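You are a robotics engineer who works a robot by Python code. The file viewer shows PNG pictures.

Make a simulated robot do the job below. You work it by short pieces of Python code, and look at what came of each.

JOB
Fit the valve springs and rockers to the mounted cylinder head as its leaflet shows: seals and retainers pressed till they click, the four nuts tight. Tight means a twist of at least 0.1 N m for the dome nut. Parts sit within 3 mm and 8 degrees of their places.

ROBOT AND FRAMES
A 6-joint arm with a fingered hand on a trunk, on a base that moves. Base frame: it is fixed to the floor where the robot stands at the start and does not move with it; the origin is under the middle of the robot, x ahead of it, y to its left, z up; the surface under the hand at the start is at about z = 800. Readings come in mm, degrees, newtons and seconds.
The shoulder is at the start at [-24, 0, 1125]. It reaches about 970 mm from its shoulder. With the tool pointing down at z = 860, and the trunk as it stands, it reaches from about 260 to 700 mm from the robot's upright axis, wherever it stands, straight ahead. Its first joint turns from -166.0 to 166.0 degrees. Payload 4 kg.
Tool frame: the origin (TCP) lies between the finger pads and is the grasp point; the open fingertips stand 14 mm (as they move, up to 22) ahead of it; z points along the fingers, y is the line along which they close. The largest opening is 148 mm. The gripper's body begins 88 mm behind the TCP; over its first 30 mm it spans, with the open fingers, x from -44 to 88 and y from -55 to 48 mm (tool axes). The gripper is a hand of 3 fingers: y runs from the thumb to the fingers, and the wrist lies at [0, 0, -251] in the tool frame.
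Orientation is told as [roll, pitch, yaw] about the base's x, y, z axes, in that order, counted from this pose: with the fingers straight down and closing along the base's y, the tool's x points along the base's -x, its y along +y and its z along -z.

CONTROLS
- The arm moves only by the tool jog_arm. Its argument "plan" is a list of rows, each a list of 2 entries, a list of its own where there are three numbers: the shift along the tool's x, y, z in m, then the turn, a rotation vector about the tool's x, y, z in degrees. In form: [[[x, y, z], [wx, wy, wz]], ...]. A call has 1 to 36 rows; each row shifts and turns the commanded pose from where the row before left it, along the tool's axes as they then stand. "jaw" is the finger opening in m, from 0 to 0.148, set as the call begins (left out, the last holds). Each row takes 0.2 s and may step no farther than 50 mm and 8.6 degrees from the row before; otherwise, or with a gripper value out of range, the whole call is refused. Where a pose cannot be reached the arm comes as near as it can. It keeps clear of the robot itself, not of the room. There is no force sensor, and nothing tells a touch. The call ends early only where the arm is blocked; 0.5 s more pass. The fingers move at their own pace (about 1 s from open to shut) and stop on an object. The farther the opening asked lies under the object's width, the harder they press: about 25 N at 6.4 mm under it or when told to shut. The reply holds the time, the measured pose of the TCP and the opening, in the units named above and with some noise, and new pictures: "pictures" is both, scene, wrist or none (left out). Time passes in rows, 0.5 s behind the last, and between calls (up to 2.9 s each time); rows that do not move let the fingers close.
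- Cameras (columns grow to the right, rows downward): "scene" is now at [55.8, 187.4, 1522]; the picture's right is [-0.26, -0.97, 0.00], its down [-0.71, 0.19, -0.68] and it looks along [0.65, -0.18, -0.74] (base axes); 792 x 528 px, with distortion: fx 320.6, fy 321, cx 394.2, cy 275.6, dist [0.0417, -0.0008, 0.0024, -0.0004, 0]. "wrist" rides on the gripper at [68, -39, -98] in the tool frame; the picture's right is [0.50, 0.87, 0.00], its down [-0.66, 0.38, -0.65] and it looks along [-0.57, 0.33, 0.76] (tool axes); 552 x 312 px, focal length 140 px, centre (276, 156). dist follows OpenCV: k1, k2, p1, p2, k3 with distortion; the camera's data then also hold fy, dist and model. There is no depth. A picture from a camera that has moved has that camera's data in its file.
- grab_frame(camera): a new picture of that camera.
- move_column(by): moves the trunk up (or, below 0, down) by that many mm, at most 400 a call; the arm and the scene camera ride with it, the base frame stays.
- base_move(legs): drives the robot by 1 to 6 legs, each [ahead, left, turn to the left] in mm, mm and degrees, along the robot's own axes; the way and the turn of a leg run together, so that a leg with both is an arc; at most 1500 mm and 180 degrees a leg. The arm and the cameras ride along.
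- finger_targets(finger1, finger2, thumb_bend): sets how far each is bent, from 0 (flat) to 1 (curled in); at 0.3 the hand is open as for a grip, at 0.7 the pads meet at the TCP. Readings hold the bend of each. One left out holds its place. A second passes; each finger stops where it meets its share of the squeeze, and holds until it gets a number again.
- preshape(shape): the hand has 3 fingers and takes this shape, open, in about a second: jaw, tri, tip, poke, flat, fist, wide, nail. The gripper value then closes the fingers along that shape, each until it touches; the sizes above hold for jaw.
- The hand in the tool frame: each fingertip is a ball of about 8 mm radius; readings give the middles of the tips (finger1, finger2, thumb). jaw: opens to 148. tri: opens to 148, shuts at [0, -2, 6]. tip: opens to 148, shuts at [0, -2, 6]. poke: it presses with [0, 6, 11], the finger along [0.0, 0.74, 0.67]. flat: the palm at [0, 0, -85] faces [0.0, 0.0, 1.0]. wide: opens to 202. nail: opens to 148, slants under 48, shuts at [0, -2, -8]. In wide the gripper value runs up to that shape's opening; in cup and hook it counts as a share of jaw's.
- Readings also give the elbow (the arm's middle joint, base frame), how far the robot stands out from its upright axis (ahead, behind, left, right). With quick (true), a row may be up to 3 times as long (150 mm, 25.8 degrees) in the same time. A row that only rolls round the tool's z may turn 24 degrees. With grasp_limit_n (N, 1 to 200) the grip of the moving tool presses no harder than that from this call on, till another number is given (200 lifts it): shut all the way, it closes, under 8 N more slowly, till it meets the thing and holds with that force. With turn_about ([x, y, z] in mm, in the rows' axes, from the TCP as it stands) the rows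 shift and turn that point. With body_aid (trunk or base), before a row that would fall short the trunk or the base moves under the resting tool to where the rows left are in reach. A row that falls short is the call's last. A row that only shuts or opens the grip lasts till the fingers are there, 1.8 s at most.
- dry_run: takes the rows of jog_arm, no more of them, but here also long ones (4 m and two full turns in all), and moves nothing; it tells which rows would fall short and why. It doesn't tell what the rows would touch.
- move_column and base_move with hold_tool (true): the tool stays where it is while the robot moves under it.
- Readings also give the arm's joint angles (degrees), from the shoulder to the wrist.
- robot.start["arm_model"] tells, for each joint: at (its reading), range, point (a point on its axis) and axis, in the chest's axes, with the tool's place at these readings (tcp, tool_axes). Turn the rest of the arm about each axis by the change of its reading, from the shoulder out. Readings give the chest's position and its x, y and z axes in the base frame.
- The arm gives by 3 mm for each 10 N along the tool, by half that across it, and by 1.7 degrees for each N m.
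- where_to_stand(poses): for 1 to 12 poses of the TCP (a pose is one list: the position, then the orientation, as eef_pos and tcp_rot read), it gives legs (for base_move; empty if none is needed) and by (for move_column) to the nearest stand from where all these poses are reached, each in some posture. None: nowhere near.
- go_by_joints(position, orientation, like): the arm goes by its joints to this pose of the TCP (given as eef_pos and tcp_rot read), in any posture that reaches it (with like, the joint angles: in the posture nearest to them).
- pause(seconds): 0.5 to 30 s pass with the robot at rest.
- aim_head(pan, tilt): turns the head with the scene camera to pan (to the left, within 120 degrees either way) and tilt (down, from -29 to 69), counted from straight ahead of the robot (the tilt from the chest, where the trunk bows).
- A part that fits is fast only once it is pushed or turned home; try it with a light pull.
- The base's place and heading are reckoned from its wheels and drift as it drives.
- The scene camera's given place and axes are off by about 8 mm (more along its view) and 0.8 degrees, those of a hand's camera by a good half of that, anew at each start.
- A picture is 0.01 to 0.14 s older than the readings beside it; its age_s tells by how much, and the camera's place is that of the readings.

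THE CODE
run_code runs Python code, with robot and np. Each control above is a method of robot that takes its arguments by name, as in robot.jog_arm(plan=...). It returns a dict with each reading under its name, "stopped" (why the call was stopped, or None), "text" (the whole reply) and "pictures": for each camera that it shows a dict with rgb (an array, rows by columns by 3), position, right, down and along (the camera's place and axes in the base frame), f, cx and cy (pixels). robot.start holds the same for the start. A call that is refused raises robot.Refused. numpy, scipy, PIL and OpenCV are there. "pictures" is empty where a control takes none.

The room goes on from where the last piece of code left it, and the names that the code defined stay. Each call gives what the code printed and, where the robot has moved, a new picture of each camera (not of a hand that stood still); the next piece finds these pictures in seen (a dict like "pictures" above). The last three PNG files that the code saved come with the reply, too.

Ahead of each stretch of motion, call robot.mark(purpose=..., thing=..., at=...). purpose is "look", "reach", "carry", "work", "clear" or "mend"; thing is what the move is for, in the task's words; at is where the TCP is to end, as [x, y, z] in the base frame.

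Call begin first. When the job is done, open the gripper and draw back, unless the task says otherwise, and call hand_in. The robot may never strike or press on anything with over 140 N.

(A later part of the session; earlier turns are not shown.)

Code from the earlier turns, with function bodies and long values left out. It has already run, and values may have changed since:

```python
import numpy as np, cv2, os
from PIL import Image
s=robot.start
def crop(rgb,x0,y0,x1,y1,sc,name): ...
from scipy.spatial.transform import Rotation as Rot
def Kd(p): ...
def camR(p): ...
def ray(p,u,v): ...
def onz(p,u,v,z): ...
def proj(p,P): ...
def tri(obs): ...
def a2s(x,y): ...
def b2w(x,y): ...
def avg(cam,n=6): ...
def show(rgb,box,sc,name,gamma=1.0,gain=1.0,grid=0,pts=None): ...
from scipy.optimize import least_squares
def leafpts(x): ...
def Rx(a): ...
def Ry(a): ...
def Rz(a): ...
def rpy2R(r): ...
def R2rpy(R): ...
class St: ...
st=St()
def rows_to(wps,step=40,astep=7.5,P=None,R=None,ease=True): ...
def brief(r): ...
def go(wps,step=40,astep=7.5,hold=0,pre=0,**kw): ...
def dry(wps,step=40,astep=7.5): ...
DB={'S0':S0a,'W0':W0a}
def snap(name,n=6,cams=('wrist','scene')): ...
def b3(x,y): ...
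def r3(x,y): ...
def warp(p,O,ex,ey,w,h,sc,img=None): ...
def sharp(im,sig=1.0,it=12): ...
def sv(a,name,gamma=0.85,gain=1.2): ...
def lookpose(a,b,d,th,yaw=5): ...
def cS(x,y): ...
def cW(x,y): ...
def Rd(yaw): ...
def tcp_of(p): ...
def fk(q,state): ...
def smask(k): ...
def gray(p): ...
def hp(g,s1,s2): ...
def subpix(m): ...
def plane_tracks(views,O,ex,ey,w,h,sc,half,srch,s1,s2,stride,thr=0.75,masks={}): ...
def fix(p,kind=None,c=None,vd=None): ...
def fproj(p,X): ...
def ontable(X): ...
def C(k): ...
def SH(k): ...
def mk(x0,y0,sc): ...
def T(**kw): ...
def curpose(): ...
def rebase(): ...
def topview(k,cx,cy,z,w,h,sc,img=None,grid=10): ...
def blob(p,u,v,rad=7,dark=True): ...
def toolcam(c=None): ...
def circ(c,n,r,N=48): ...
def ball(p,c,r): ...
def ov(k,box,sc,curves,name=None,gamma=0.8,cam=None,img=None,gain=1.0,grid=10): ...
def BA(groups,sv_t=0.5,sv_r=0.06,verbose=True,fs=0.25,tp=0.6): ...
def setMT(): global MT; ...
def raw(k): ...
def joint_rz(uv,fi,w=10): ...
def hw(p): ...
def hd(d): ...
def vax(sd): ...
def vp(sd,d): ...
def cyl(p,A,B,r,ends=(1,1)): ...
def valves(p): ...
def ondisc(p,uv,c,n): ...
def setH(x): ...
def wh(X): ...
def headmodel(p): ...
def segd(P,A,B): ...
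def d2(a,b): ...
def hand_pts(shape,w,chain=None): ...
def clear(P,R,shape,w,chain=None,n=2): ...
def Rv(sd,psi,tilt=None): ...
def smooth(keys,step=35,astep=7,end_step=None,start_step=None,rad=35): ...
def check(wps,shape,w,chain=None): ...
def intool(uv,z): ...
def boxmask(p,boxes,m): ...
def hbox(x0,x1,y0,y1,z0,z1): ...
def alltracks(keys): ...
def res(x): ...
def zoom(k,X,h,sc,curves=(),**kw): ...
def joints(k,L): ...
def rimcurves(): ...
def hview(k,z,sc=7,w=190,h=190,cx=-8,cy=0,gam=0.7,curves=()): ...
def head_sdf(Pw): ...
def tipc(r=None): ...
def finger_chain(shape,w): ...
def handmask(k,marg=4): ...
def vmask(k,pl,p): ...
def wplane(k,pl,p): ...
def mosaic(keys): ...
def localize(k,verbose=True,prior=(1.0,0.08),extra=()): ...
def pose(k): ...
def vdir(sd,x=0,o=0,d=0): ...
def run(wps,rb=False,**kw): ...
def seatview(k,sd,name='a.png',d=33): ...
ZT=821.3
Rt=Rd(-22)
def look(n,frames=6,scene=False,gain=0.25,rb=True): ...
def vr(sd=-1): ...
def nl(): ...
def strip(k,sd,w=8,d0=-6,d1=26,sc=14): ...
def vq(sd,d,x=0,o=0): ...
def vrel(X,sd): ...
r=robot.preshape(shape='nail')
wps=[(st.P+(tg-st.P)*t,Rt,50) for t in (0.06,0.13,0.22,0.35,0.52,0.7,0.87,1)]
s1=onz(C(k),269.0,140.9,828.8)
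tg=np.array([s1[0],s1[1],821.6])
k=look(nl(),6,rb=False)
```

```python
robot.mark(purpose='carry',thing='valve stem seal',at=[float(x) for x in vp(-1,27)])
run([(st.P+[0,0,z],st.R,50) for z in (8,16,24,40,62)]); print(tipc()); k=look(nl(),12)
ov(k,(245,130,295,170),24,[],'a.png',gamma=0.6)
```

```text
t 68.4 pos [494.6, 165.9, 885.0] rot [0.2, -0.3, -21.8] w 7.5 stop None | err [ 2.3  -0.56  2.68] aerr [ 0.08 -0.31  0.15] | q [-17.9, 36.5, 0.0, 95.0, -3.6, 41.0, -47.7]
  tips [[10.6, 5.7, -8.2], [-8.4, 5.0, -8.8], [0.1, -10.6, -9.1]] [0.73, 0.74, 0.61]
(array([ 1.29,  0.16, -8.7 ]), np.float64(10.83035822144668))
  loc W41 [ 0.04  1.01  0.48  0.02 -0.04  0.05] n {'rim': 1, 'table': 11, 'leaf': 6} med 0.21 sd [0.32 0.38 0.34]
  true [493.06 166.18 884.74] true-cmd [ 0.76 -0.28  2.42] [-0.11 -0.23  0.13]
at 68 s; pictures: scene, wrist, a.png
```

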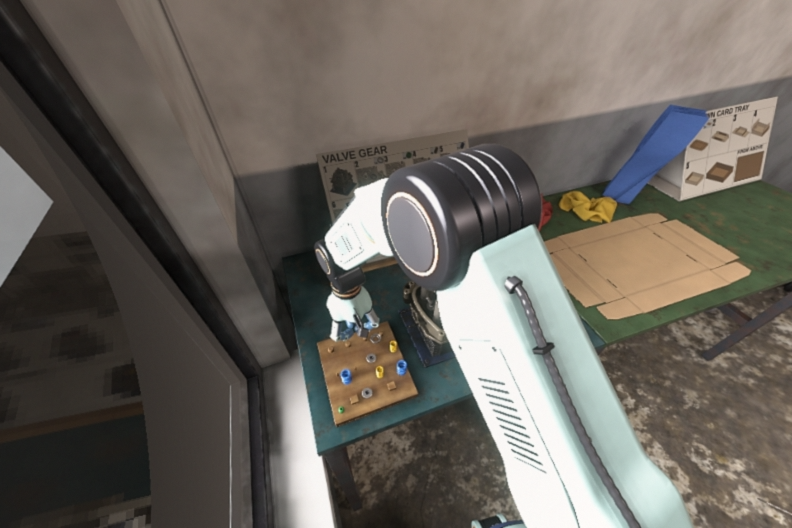

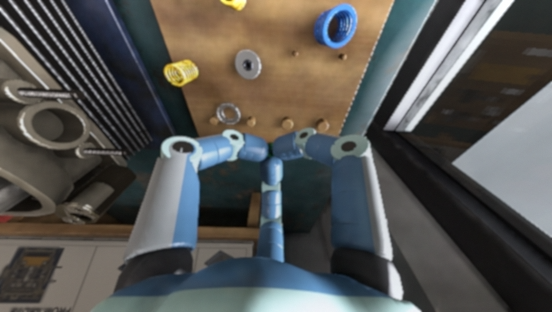

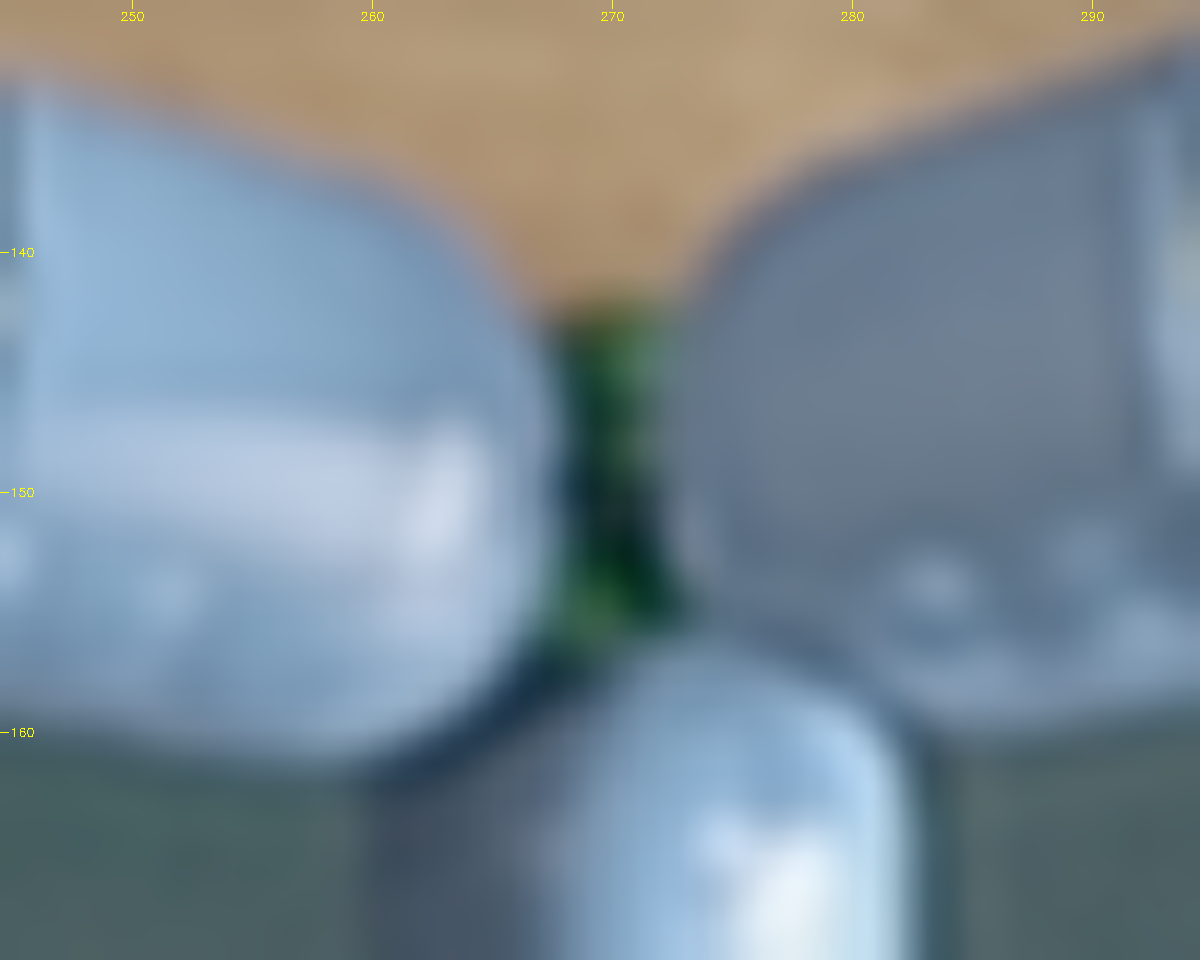

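```python
ec=np.array([0.866,-0.5,0])
for z in (-8,-7,-6): print(z,intool((271.2,153.7),z),intool((270.6,142.3),z+7.5)-6.6*ec)
obj=np.array([1.0,0.4,0.5]); RR=Rv(-1,-60)
wps=smooth([([493,160,985],None),([492,50,1016],None),(vq(-1,-60)-RR@obj,RR),(vq(-1,-9)-RR@obj,RR)],step=38,end_step=8,start_step=22)
if check(wps,'nail',7)>8:
    run(wps,hold=1); k=look(nl(),12); vr()
    ov(k,(245,115,295,170),22,headmodel(C(k)),'a.png',gamma=0.6)
```

```text
-8 [ 1.79  0.93 -8.  ] [ 1.34  0.65 -0.5 ]
-7 [ 1.04  1.31 -7.  ] [0.7  0.97 0.5 ]
-6 [ 0.29  1.69 -6.  ] [0.06 1.28 1.5 ]
rows 14 min clear (18.2, 'tower', 'f2l2') at row 13
t 71.5 pos [497.8, -126.9, 955.9] rot [12.9, 21.2, -52.8] w 7.5 stop None | err [ 1.03  2.16 -4.73] aerr [-0.14  0.02 -0.04] | q [24.1, 36.7, 0.0, 85.1, 26.9, 66.6, -73.2]
  tips [[9.9, 4.5, -9.2], [-8.4, 5.0, -8.8], [0.6, -12.2, -8.1]] [0.73, 0.74, 0.61]
  loc W42 [-0.33  0.5  -0.26 -0.08  0.01 -0.02] n {'rim': 1, 'table': 71, 'leaf': 48} med 0.14 sd [0.17 0.16 0.15]
  true [ 496.77 -126.17  956.58] true-cmd [-0.01  2.89 -4.05] [-0.11  0.06  0.03]
  valve-rel: true [ 0.24 -0.91 -4.11] cmd [ 0.24 -0.91 -4.11] tipcentre [ 0.59 -1.25 -8.7 ] r 10.9
at 72 s; pictures: scene, wrist, a.png
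```

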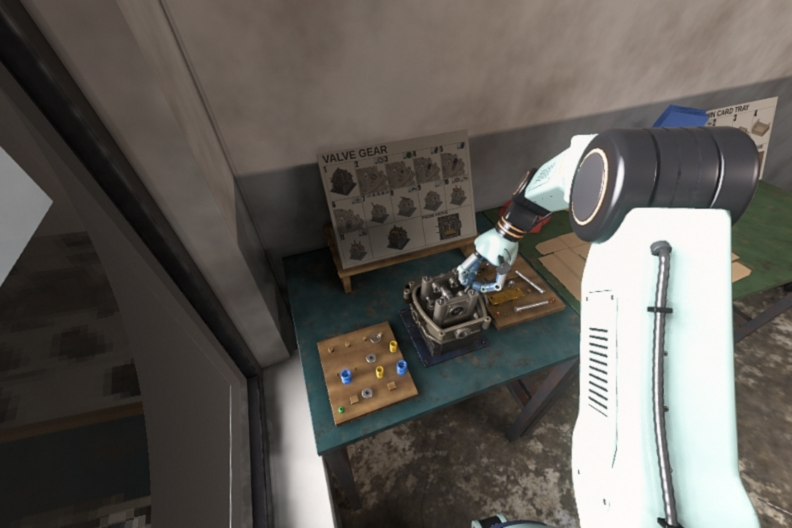

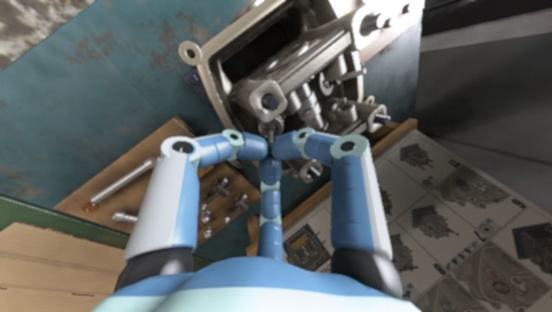

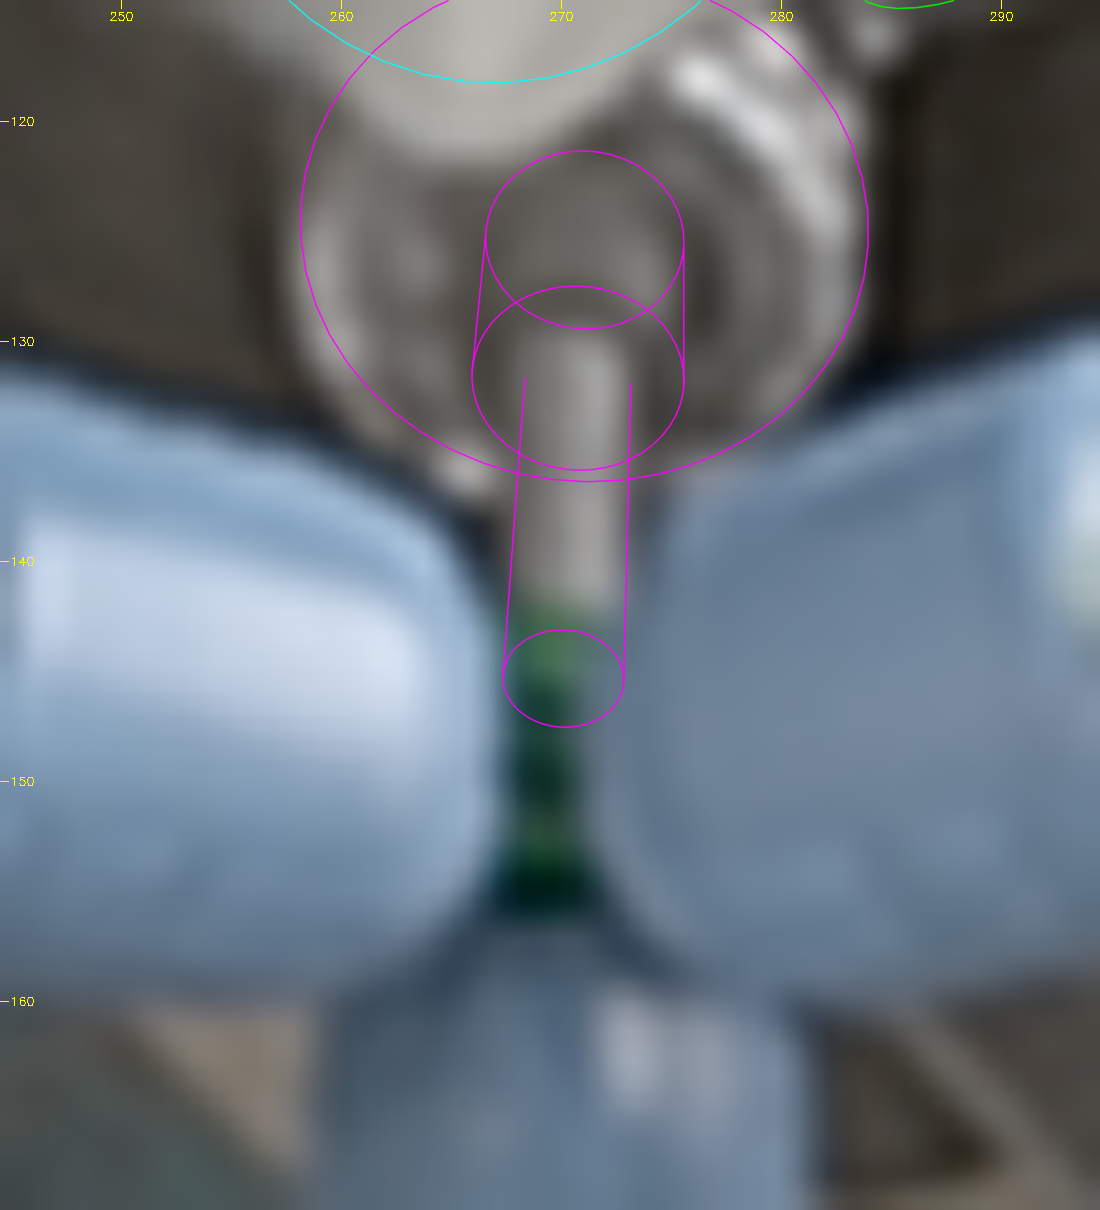

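```python
obj=np.array([0.75,-0.5,0.3]); vr()
wps=[(vq(-1,d)-RR@obj,RR,50) for d in (-3,-1,1,3)]
run(wps,hold=1); k=look(nl(),10); vr()
ov(k,(245,120,295,175),22,headmodel(C(k)),'a.png',gamma=0.6)
```

```text
valve-rel: true [-0.42 -0.25 -4.32] cmd [-0.42 -0.25 -4.32] tipcentre [ 0.59 -1.25 -8.7 ] r 10.9
t 72.6 pos [496.4, -125.9, 950.4] rot [12.9, 21.3, -52.7] w 7.8 stop None | err [-0.54 -2.6   0.57] aerr [-0.06  0.08  0.06] | q [23.9, 37.0, 0.0, 85.5, 27.1, 65.9, -73.5]
  tips [[9.9, 4.5, -9.2], [-8.4, 5.0, -8.8], [0.6, -12.2, -8.1]] [0.73, 0.74, 0.61]
  loc W43 [-1.48 -0.24 -0.11  0.03  0.06 -0.1 ] n {'rim': 1, 'table': 65, 'leaf': 48} med 0.15 sd [0.16 0.16 0.15]
  true [ 495.63 -125.1   951.14] true-cmd [-1.32 -1.8   1.3 ] [-0.1   0.05  0.02]
  valve-rel: true [-1.46  0.98  1.11] cmd [-1.46  0.98  1.11] tipcentre [ 0.59 -1.25 -8.7 ] r 10.9
at 73 s; pictures: scene, wrist, a.png
```

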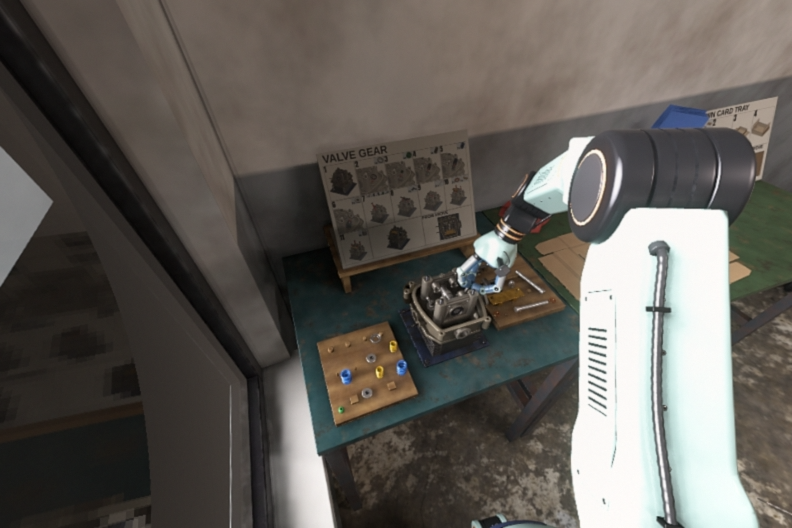

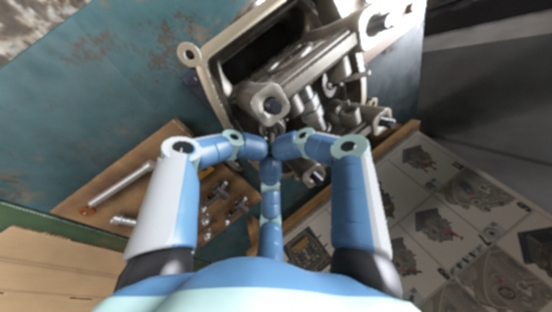

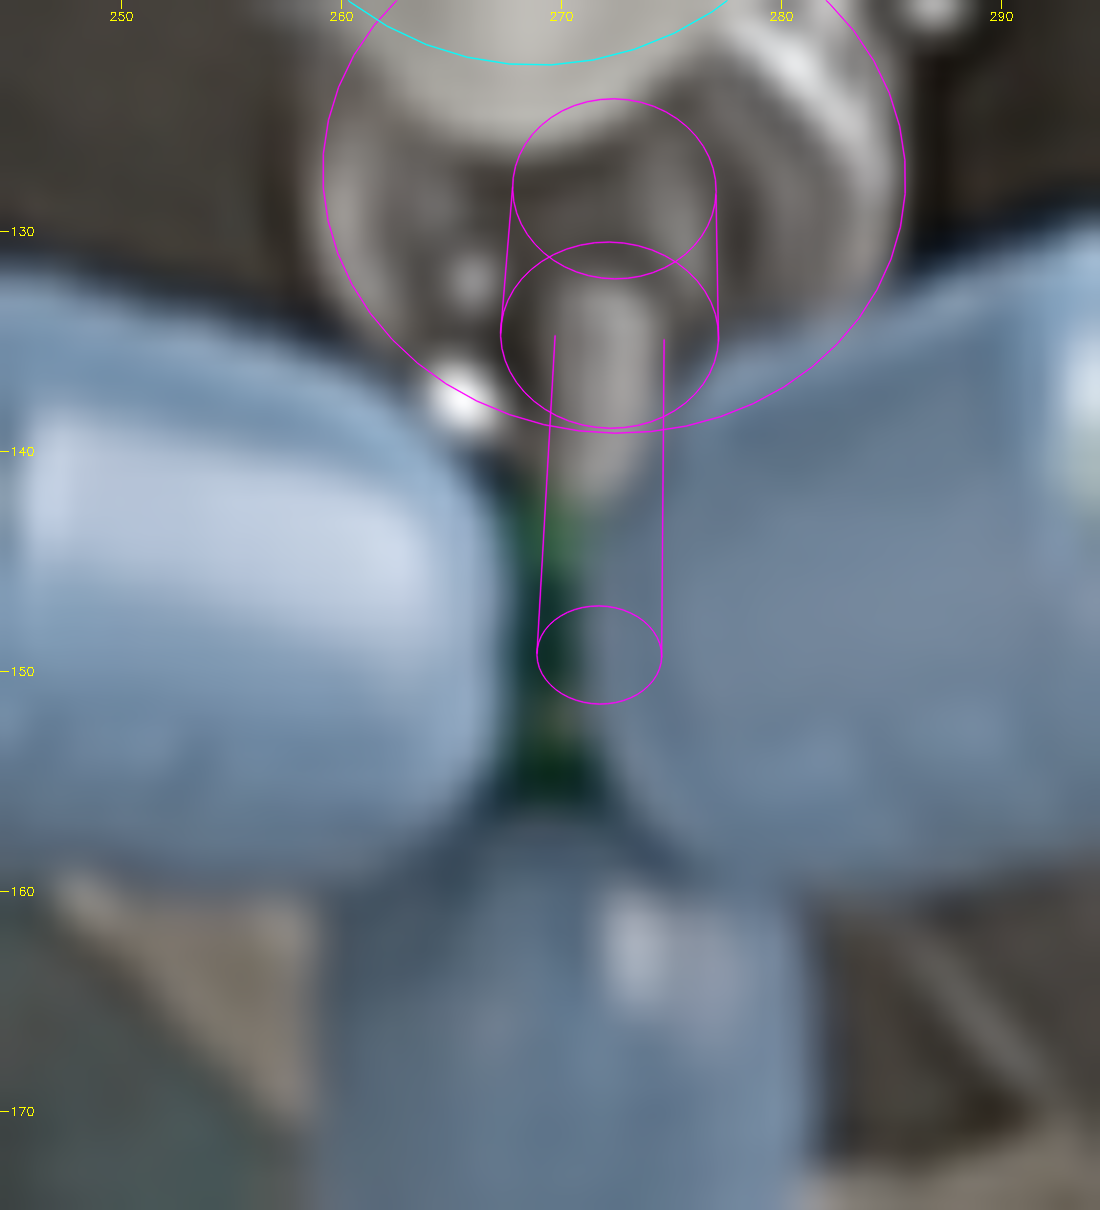

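```python
def ik(P,R,q0,state=None):
    state=state or s; idx=[0,1,3,4,5,6]
    def f(x):
        q=np.zeros(7); q[idx]=x; P_,R_=fk(q,state); return np.r_[P_-P,300*Rot.from_matrix(R_@R.T).as_rotvec()]
    return least_squares(f,np.array(q0,float)[idx]).x
ks=['W%d'%i for i in range(24,44)]
prevq=None; gains={k:(1 if int(k[1:])<=31 else 0.25) for k in ks}
for a,b in zip(ks,ks[1:]):
    Pa,Ra=pose(a); Pb,Rb=pose(b); q0=DB[b]['state']['joint angles']
    qa=ik(Pa,Ra,DB[a]['state']['joint angles']); qb=ik(Pb,Rb,q0)
    Pc,Rc=DB[b]['cmd']; Rprev=DB[a]['cmd'][1]; norb=a in('W33','W34','W35','W36','W40')
    g=0 if norb else gains[a]; rv=Rot.from_matrix(Ra@Rprev.T).as_rotvec(); Rstart=Rot.from_rotvec(rv*g).as_matrix()@Rprev; Pstart=DB[a]['cmd'][0] if norb else Pa
    dq_cmd=ik(Pc,Rc,q0)-ik(Pstart,Rstart,DB[a]['state']['joint angles'])
    print(b,'cmd',dq_cmd,'err',(qb-qa)-dq_cmd,'| read-true',np.array(q0)[[0,1,3,4,5,6]]-qb)
```

```text
W25 cmd [-14.56 -11.63  10.65 -24.82 -15.56  82.56] err [-0.11  0.3  -0.4   0.2   0.   -0.12] | read-true [ 0.3  -0.03 -0.04 -0.04 -0.1  -0.08]
W26 cmd [-12.89   0.67   8.11 -44.78  -1.87  45.38] err [ 0.18  0.2  -0.07 -0.38 -0.15  0.1 ] | read-true [ 0.11 -0.2   0.11 -0.08  0.03 -0.06]
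W27 cmd [  24.5    10.88  -13.63   68.44    9.45 -127.23] err [ 0.04 -0.45  0.57  0.02 -0.02  0.07] | read-true [ 0.08  0.17 -0.32 -0.04  0.2   0.01]
W28 cmd [-0.78  1.66  0.59  0.65 -2.38 -0.6 ] err [ 0.03  0.07 -0.26 -0.04  0.16  0.18] | read-true [ 0.12  0.24 -0.35 -0.05  0.12 -0.08]
W29 cmd [-0.38 -0.39  0.72  0.14 -0.43  0.15] err [ 0.1   0.12  0.07  0.02 -0.08 -0.12] | read-true [ 0.1   0.22 -0.44 -0.01  0.22 -0.01]
W30 cmd [ 2.79 -2.81 -5.15 -2.05  8.18  1.17] err [-0.26 -0.28  0.36 -0.08  0.04 -0.08] | read-true [ 0.17  0.2  -0.35  0.02  0.2  -0.  ]
W31 cmd [-42.11   5.06  11.25 -27.62 -29.82  23.65] err [ 0.36 -0.03 -0.09 -0.15 -0.13  0.05] | read-true [ 0.11  0.07 -0.01  0.2   0.06 -0.3 ]
W32 cmd [-0.23  2.89 -0.17 -0.05 -2.47  0.09] err [-0.02  0.25 -0.57  0.45  0.58 -0.52] | read-true [ 0.16  0.02  0.02 -0.   -0.05 -0.16]
W33 cmd [ 0.03 -0.01  0.09 -0.   -0.08 -0.03] err [ 0.05 -0.1   0.14  0.03 -0.1  -0.16] | read-true [ 0.08  0.03 -0.   -0.03 -0.16  0.02]
W34 cmd [ 0. -0.  0.  0.  0.  0.] err [-0.   -0.06 -0.    0.02  0.04 -0.01] | read-true [ 0.08  0.09 -0.   -0.05 -0.1   0.03]
W35 cmd [ 0.  0. -0. -0. -0. -0.] err [-0.05  0.13 -0.03 -0.06 -0.02  0.08] | read-true [ 0.13  0.06  0.03  0.01 -0.18 -0.05]
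W36 cmd [-0.05  0.12 -0.14 -0.01  0.03  0.05] err [ 0.12 -0.08  0.05  0.08  0.06 -0.16] | read-true [ 0.16  0.02  0.02 -0.06 -0.07 -0.04]
W37 cmd [-0.3  -7.25  0.18  0.48  7.08 -0.36] err [ 0.04 -0.12  0.11 -0.24 -0.11  0.16] | read-true [ 0.22  0.1  -0.17  0.2  -0.03 -0.24]
W38 cmd [ 0.09  6.16 -0.01 -0.57 -6.23  0.69] err [-0.19  0.01  0.38 -0.31 -0.65  0.41] | read-true [ 0.22  0.03 -0.03  0.08 -0.05 -0.24]
W39 cmd [ 0.26  2.82 -0.98 -0.09 -1.8  -0.06] err [ 0.01 -0.03 -0.   -0.04  0.03 -0.01] | read-true [ 0.25  0.24 -0.25  0.11 -0.09 -0.27]
W40 cmd [ 0.01  0.18 -0.04 -0.01 -0.15  0.01] err [ 0.06  0.07 -0.12  0.03 -0.01 -0.12] | read-true [ 0.18  0.09  0.01  0.09 -0.03 -0.26]
W41 cmd [-0.27 -6.82  0.65  0.48  6.17 -0.37] err [-0.07 -0.29  0.04 -0.16  0.25  0.22] | read-true [ 0.22 -0.    0.02  0.28 -0.15 -0.41]
W42 cmd [ 42.34  -0.23  -9.88  30.5   25.75 -25.79] err [-0.28  0.23  0.25  0.26 -0.44 -0.07] | read-true [ 0.16  0.19 -0.25  0.01  0.14 -0.05]
W43 cmd [-0.3   0.44  0.43  0.27 -0.89 -0.21] err [ 0.22 -0.17  0.1  -0.08  0.14 -0.14] | read-true [ 0.04  0.23 -0.39  0.02  0.19 -0.01]
at 73 s; pictures: none, as the robot has not moved
```

```python
wps=[(vq(-1,d,x_,o_)-RR@obj,st.R,50) for d,x_,o_ in ((1.6,-0.3,0.2),(2.8,0.2,-0.1))]
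run(wps,hold=1); k=look(nl(),10); vr()
ov(k,(245,120,295,175),22,headmodel(C(k)),'a.png',gamma=0.6)
```

```text
t 73.4 pos [497.5, -125.1, 949.2] rot [12.9, 21.2, -52.9] w 7.8 stop None | err [ 0.36 -1.83 -0.86] aerr [-0.12  0.01 -0.15] | q [23.8, 37.1, 0.0, 85.3, 27.1, 65.8, -73.3]
  tips [[9.9, 4.5, -9.2], [-10.3, 5.0, -8.8], [0.5, -10.8, -8.1]] [0.73, 0.73, 0.61]
  loc W44 [-0.34 -0.31 -1.3   0.04  0.04 -0.03] n {'rim': 1, 'table': 61, 'leaf': 48} med 0.16 sd [0.16 0.16 0.15]
  true [ 497.11 -123.9   950.17] true-cmd [-0.04 -0.63  0.11] [-0.1   0.02  0.02]
  valve-rel: true [0.11 0.42 2.44] cmd [0.11 0.42 2.44] tipcentre [-0.31  0.24 -8.7 ] r 11.1
at 73 s; pictures: scene, wrist, a.png
```

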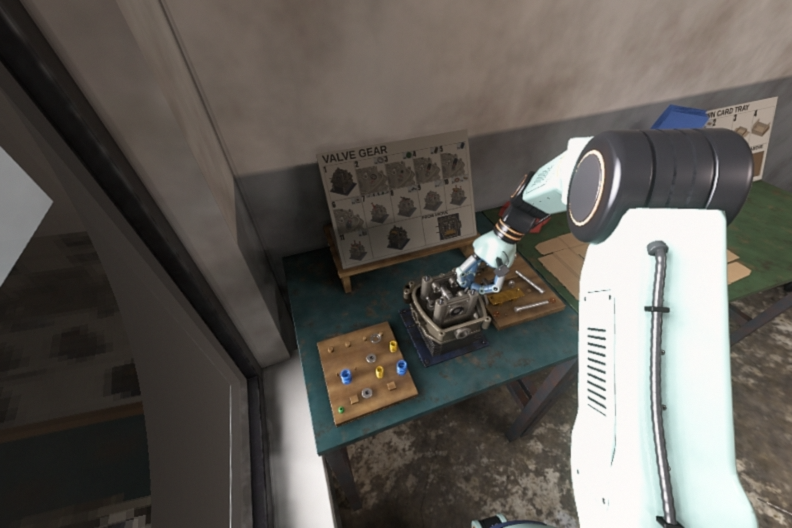

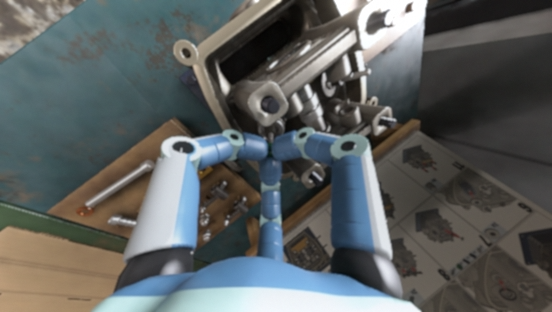

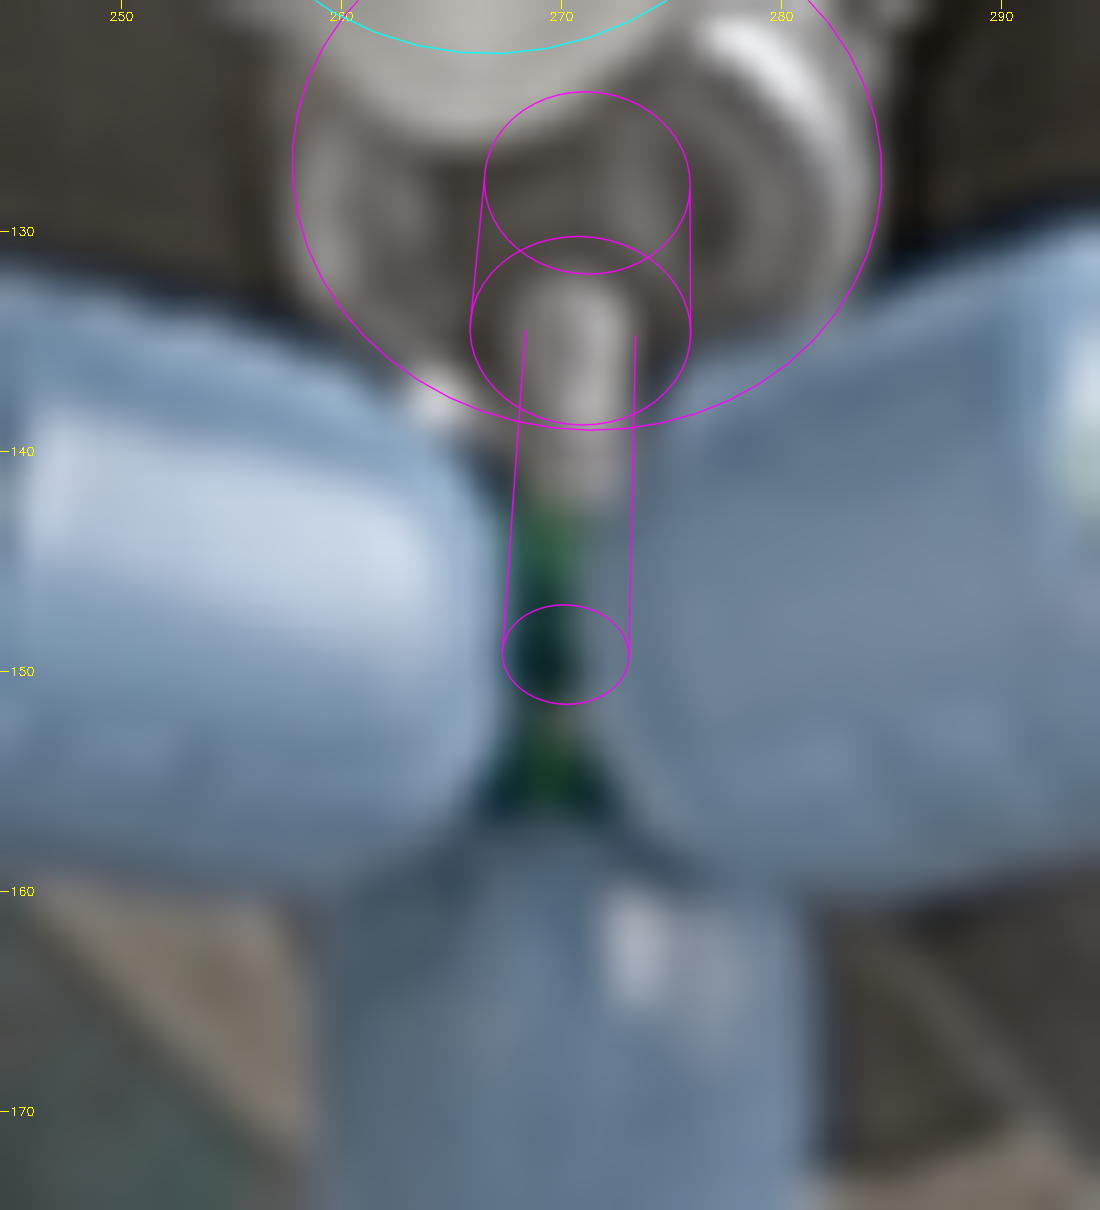

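```python
wps=[(vq(-1,d,0,-0.1)-RR@obj,st.R,50) for d in (4,5.5,7,9,11.5)]
run(wps,hold=1); k=look(nl(),10,rb=False); vr()
ov(k,(245,125,295,180),22,headmodel(C(k)),'a.png',gamma=0.6)
```

```text
t 74.7 pos [500.2, -123.7, 946.4] rot [13.0, 21.1, -52.9] w 11.3 stop None | err [ 3.56 -4.05  4.24] aerr [-0.12 -0.13 -0.19] | q [23.6, 37.4, 0.0, 85.5, 27.2, 65.3, -73.3]
  tips [[10.9, 5.2, -10.4], [-10.3, 5.0, -8.8], [-0.1, -11.6, -9.6]] [0.74, 0.74, 0.61]
  loc W45 [-0.97  0.47 -0.47 -0.03  0.03  0.  ] n {'rim': 1, 'table': 58, 'leaf': 46} med 0.14 sd [0.16 0.16 0.15]
  true [ 497.06 -122.15  947.62] true-cmd [ 0.43 -2.5   5.46] [-0.08 -0.09  0.01]
  valve-rel: true [ 0.21 -0.1   5.49] cmd [-0.  -0.1 11.5] tipcentre [ 0.35  0.11 -9.6 ] r 11.7
at 75 s; pictures: scene, wrist, a.png
```

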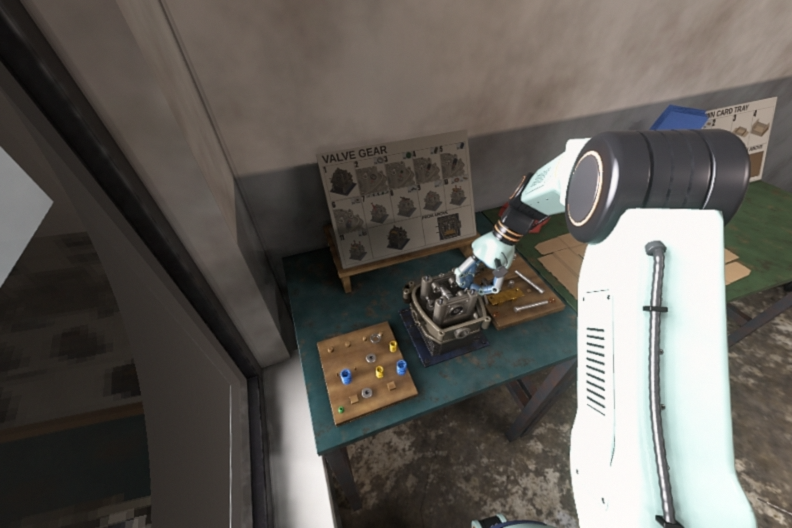

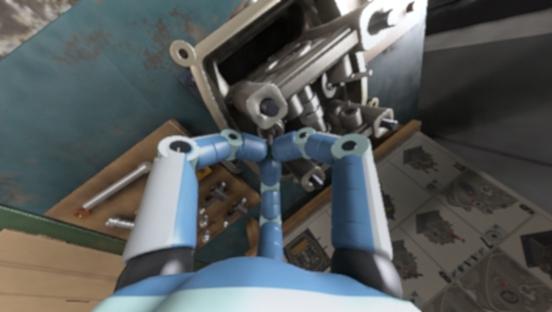

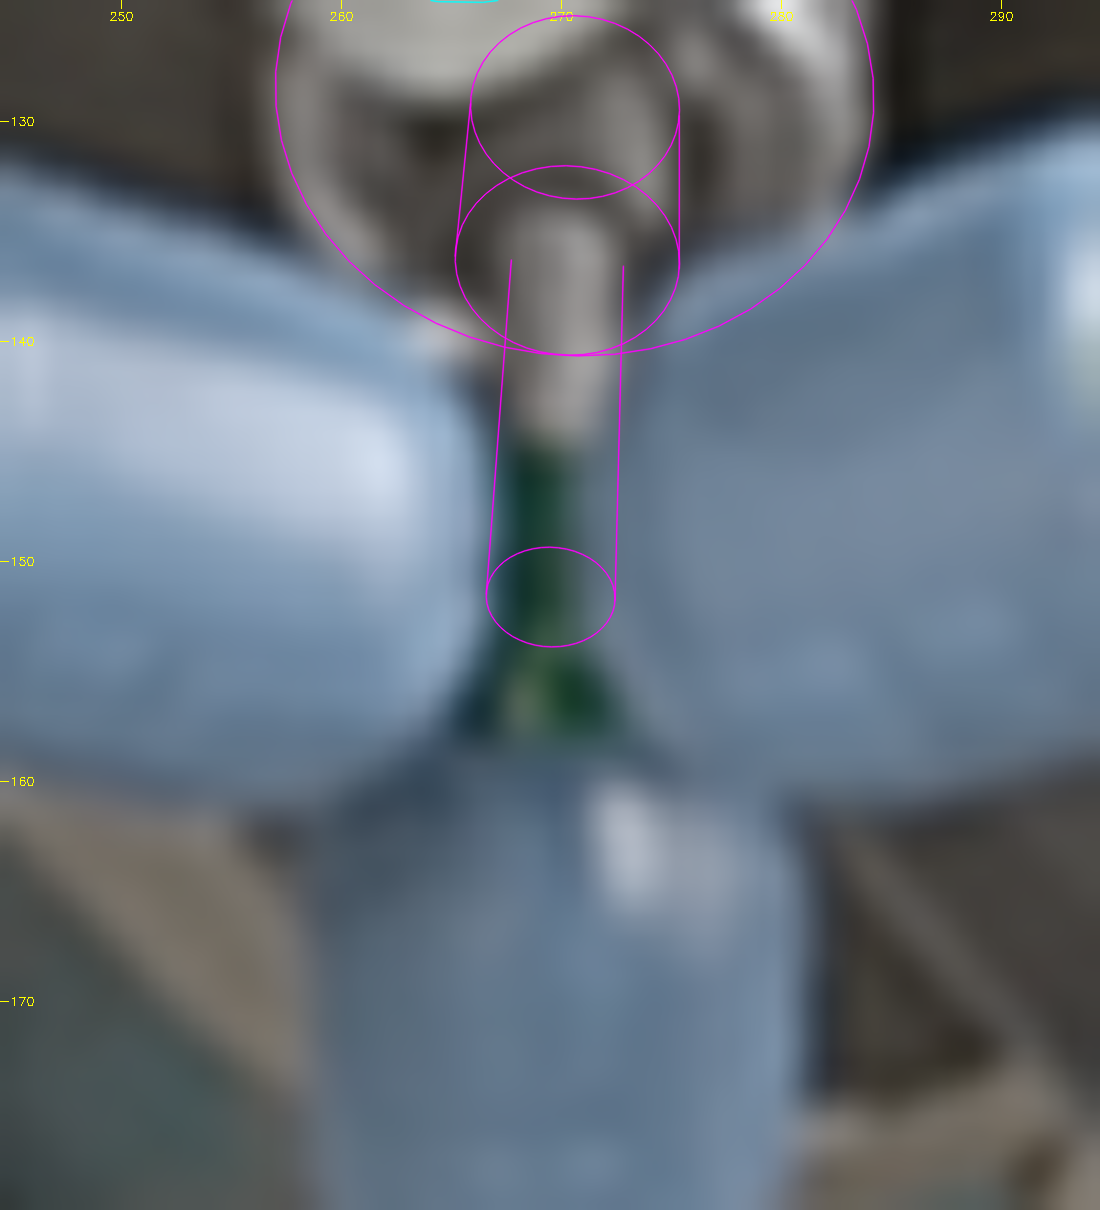

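```python
wps=[(vq(-1,d,x_,o_)-RR@obj,st.R,50) for d,x_,o_ in ((8,0,0),(6.5,-0.3,0.1),(6.5,-1.0,0.4),(6.8,-1.8,0.7),(7.5,-1.8,0.7))]
run(wps,hold=1); k=look(nl(),10,rb=False); vr()
ov(k,(245,125,295,180),22,headmodel(C(k)),'a.png',gamma=0.6)
```

```text
t 76.0 pos [496.5, -124.2, 946.5] rot [13.0, 21.2, -52.9] w 9.6 stop None | err [ 1.45 -2.    1.05] aerr [-0.04 -0.07 -0.19] | q [23.6, 37.1, 0.0, 85.8, 27.2, 65.3, -73.5]
  tips [[10.7, 5.3, -10.2], [-10.4, 4.6, -8.7], [-0.3, -11.7, -8.7]] [0.74, 0.73, 0.61]
  loc W46 [ 0.19  0.09  0.18 -0.06 -0.07 -0.05] n {'rim': 1, 'table': 59, 'leaf': 45} med 0.14 sd [0.16 0.17 0.15]
  true [ 496.27 -121.93  947.82] true-cmd [1.22 0.28 2.37] [-0.07 -0.05  0.  ]
  valve-rel: true [-0.56 -0.45  5.42] cmd [-1.8  0.7  7.5] tipcentre [ 0.32 -0.04 -9.2 ] r 11.7
at 76 s; pictures: scene, wrist, a.png
```

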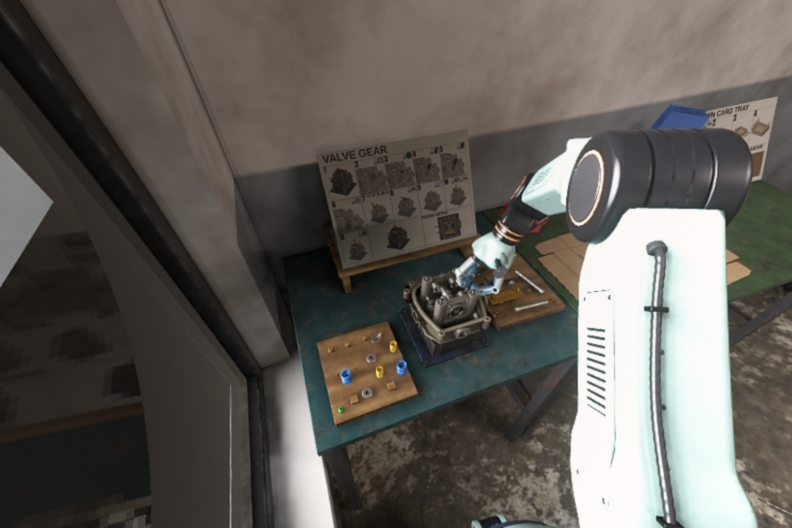

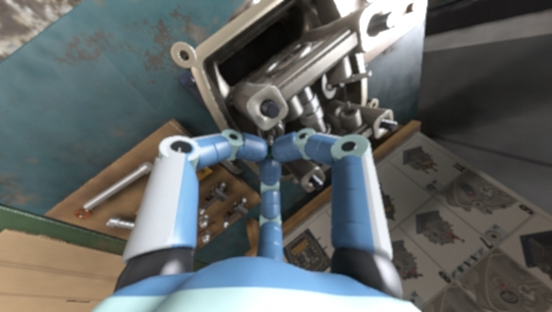

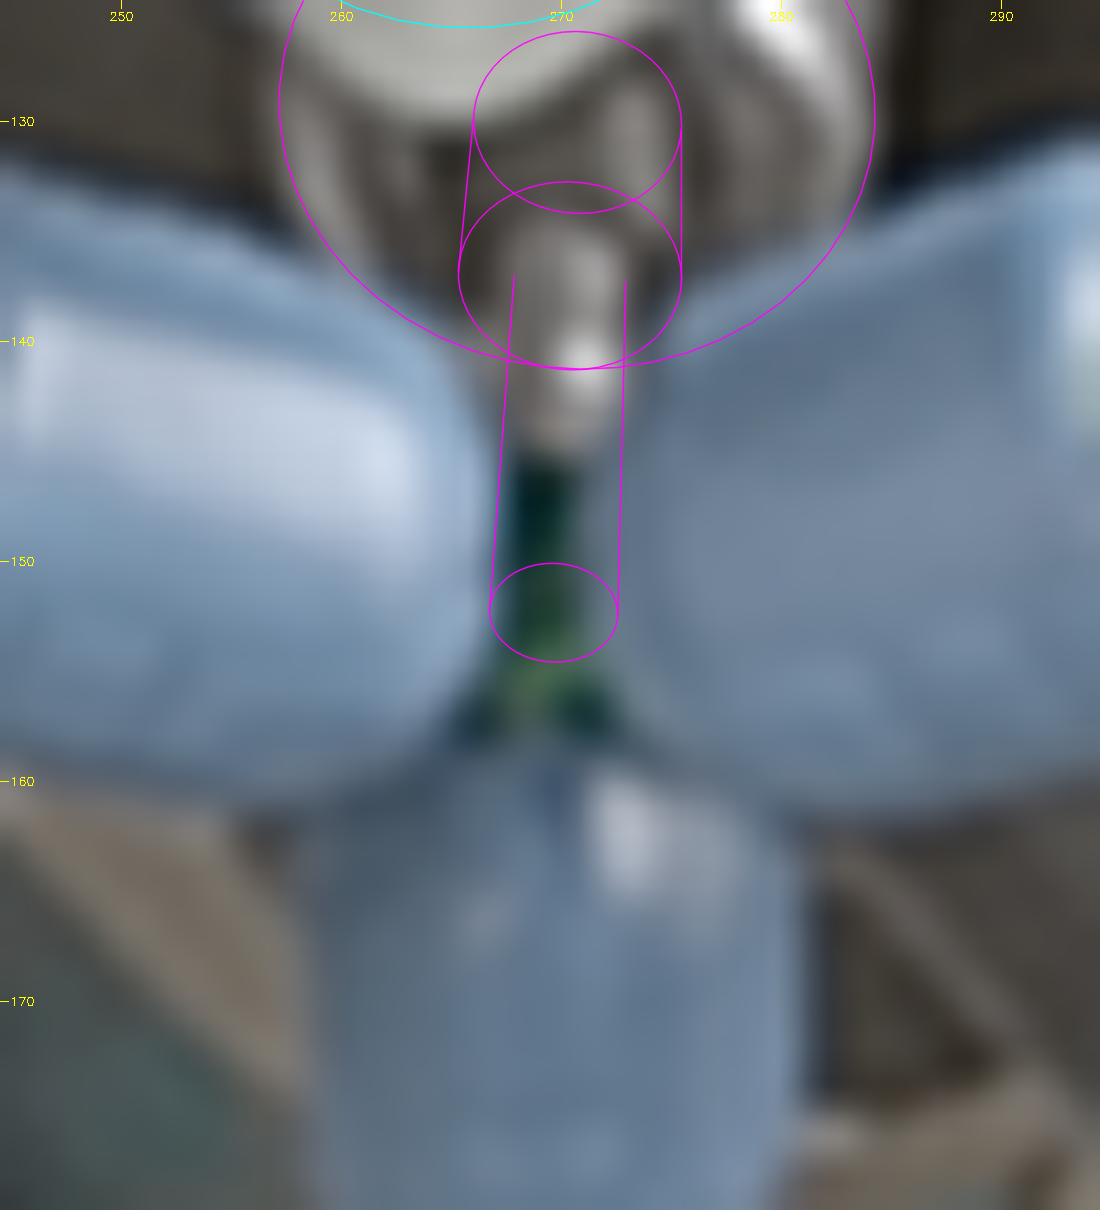

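```python
wps=[(vq(-1,d,x_,o_)-RR@obj,st.R,50) for d,x_,o_ in ((4.5,-1.7,0.7),(2.2,-1.6,0.7))]
run(wps,hold=1); k=look(nl(),20,rb=False); vr()
def vline(sd,ds=(-6,-3,0,3,6)): return [([vq(sd,d)],(255,255,0)) for d in ds]
def sharp2(k,it=30): return sharp(DB[k]['f32'],0.9,it)
tiles=[ov(kk,(257,133,282,165),16,vline(-1) if kk>='W42' else [],None,gamma=0.55,gain=1.2,img=sharp2(kk),grid=5) for kk in ('W39','W40','W41','W42','W44','W45','W46',k)]
Image.fromarray(np.vstack([np.hstack(tiles[:4]),np.hstack(tiles[4:])])).save('a.png')
```

```text
t 76.7 pos [496.7, -124.5, 947.9] rot [12.9, 21.4, -52.7] w 8.4 stop None | err [ 1.27 -0.1  -2.36] aerr [0.06 0.12 0.05] | q [23.8, 37.0, 0.0, 85.7, 27.1, 65.6, -73.4]
  tips [[10.3, 4.0, -9.8], [-8.9, 6.6, -8.2], [0.0, -11.2, -9.0]] [0.73, 0.73, 0.61]
  loc W47 [-0.56  1.17 -0.15 -0.08 -0.02  0.1 ] n {'rim': 1, 'table': 60, 'leaf': 47} med 0.13 sd [0.17 0.17 0.16]
  true [ 495.72 -122.67  949.47] true-cmd [ 0.29  1.73 -0.79] [-0.05  0.05  0.03]
  valve-rel: true [-1.17 -0.51  3.63] cmd [-1.6  0.7  2.2] tipcentre [-0.03 -0.09 -9.  ] r 11.1
at 77 s; pictures: scene, wrist, a.png
```

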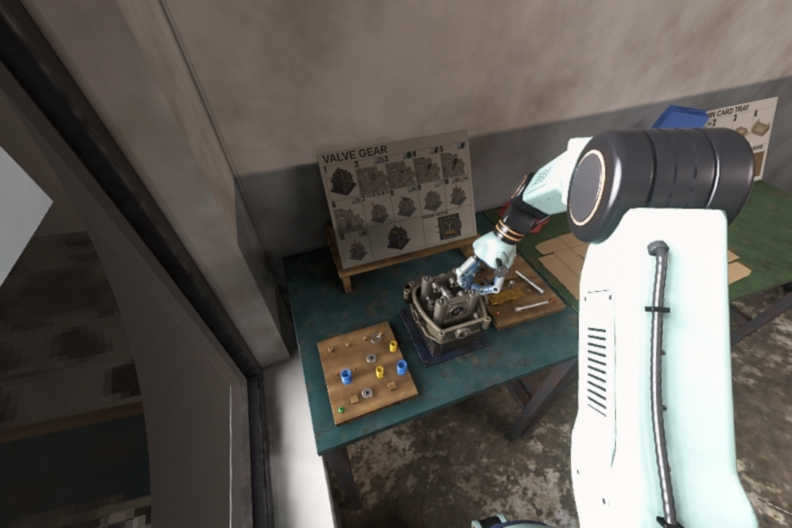

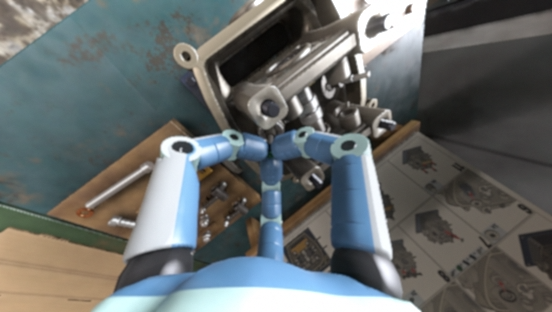

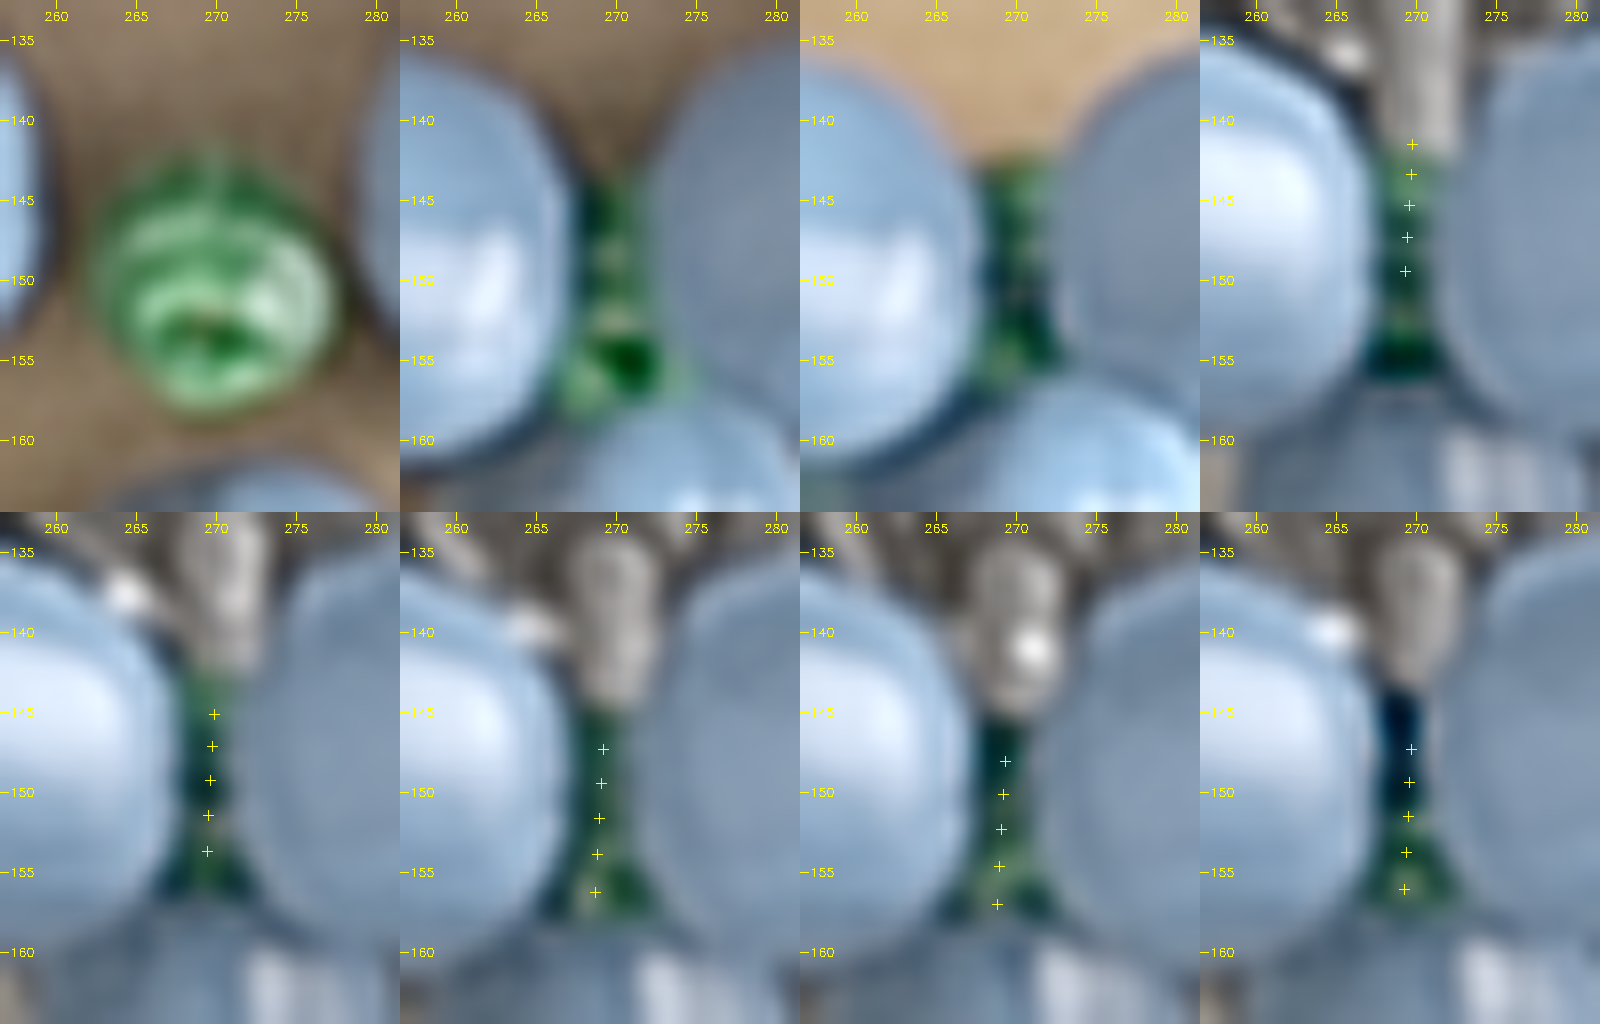

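```python
import inspect
from PIL import Image
import cv2
im=DB['W47']['rgb'] if isinstance(DB['W47'],dict) else None
print(type(DB['W47']), DB['W47'].keys() if isinstance(DB['W47'],dict) else dir(DB['W47']))
Image.fromarray(np.clip(im,0,255).astype(np.uint8)).resize((1656,936),Image.LANCZOS).save('a.png')
ov('W47',(240,115,300,175),16,[],name='b.png')
```

```text
<class 'dict'> dict_keys(['position', 'right', 'down', 'along', 'f', 'cx', 'cy', 'age_s', 'rgb', 'f32', 'std', 'state', 'cmd'])
at 77 s; pictures: a.png, b.png
```

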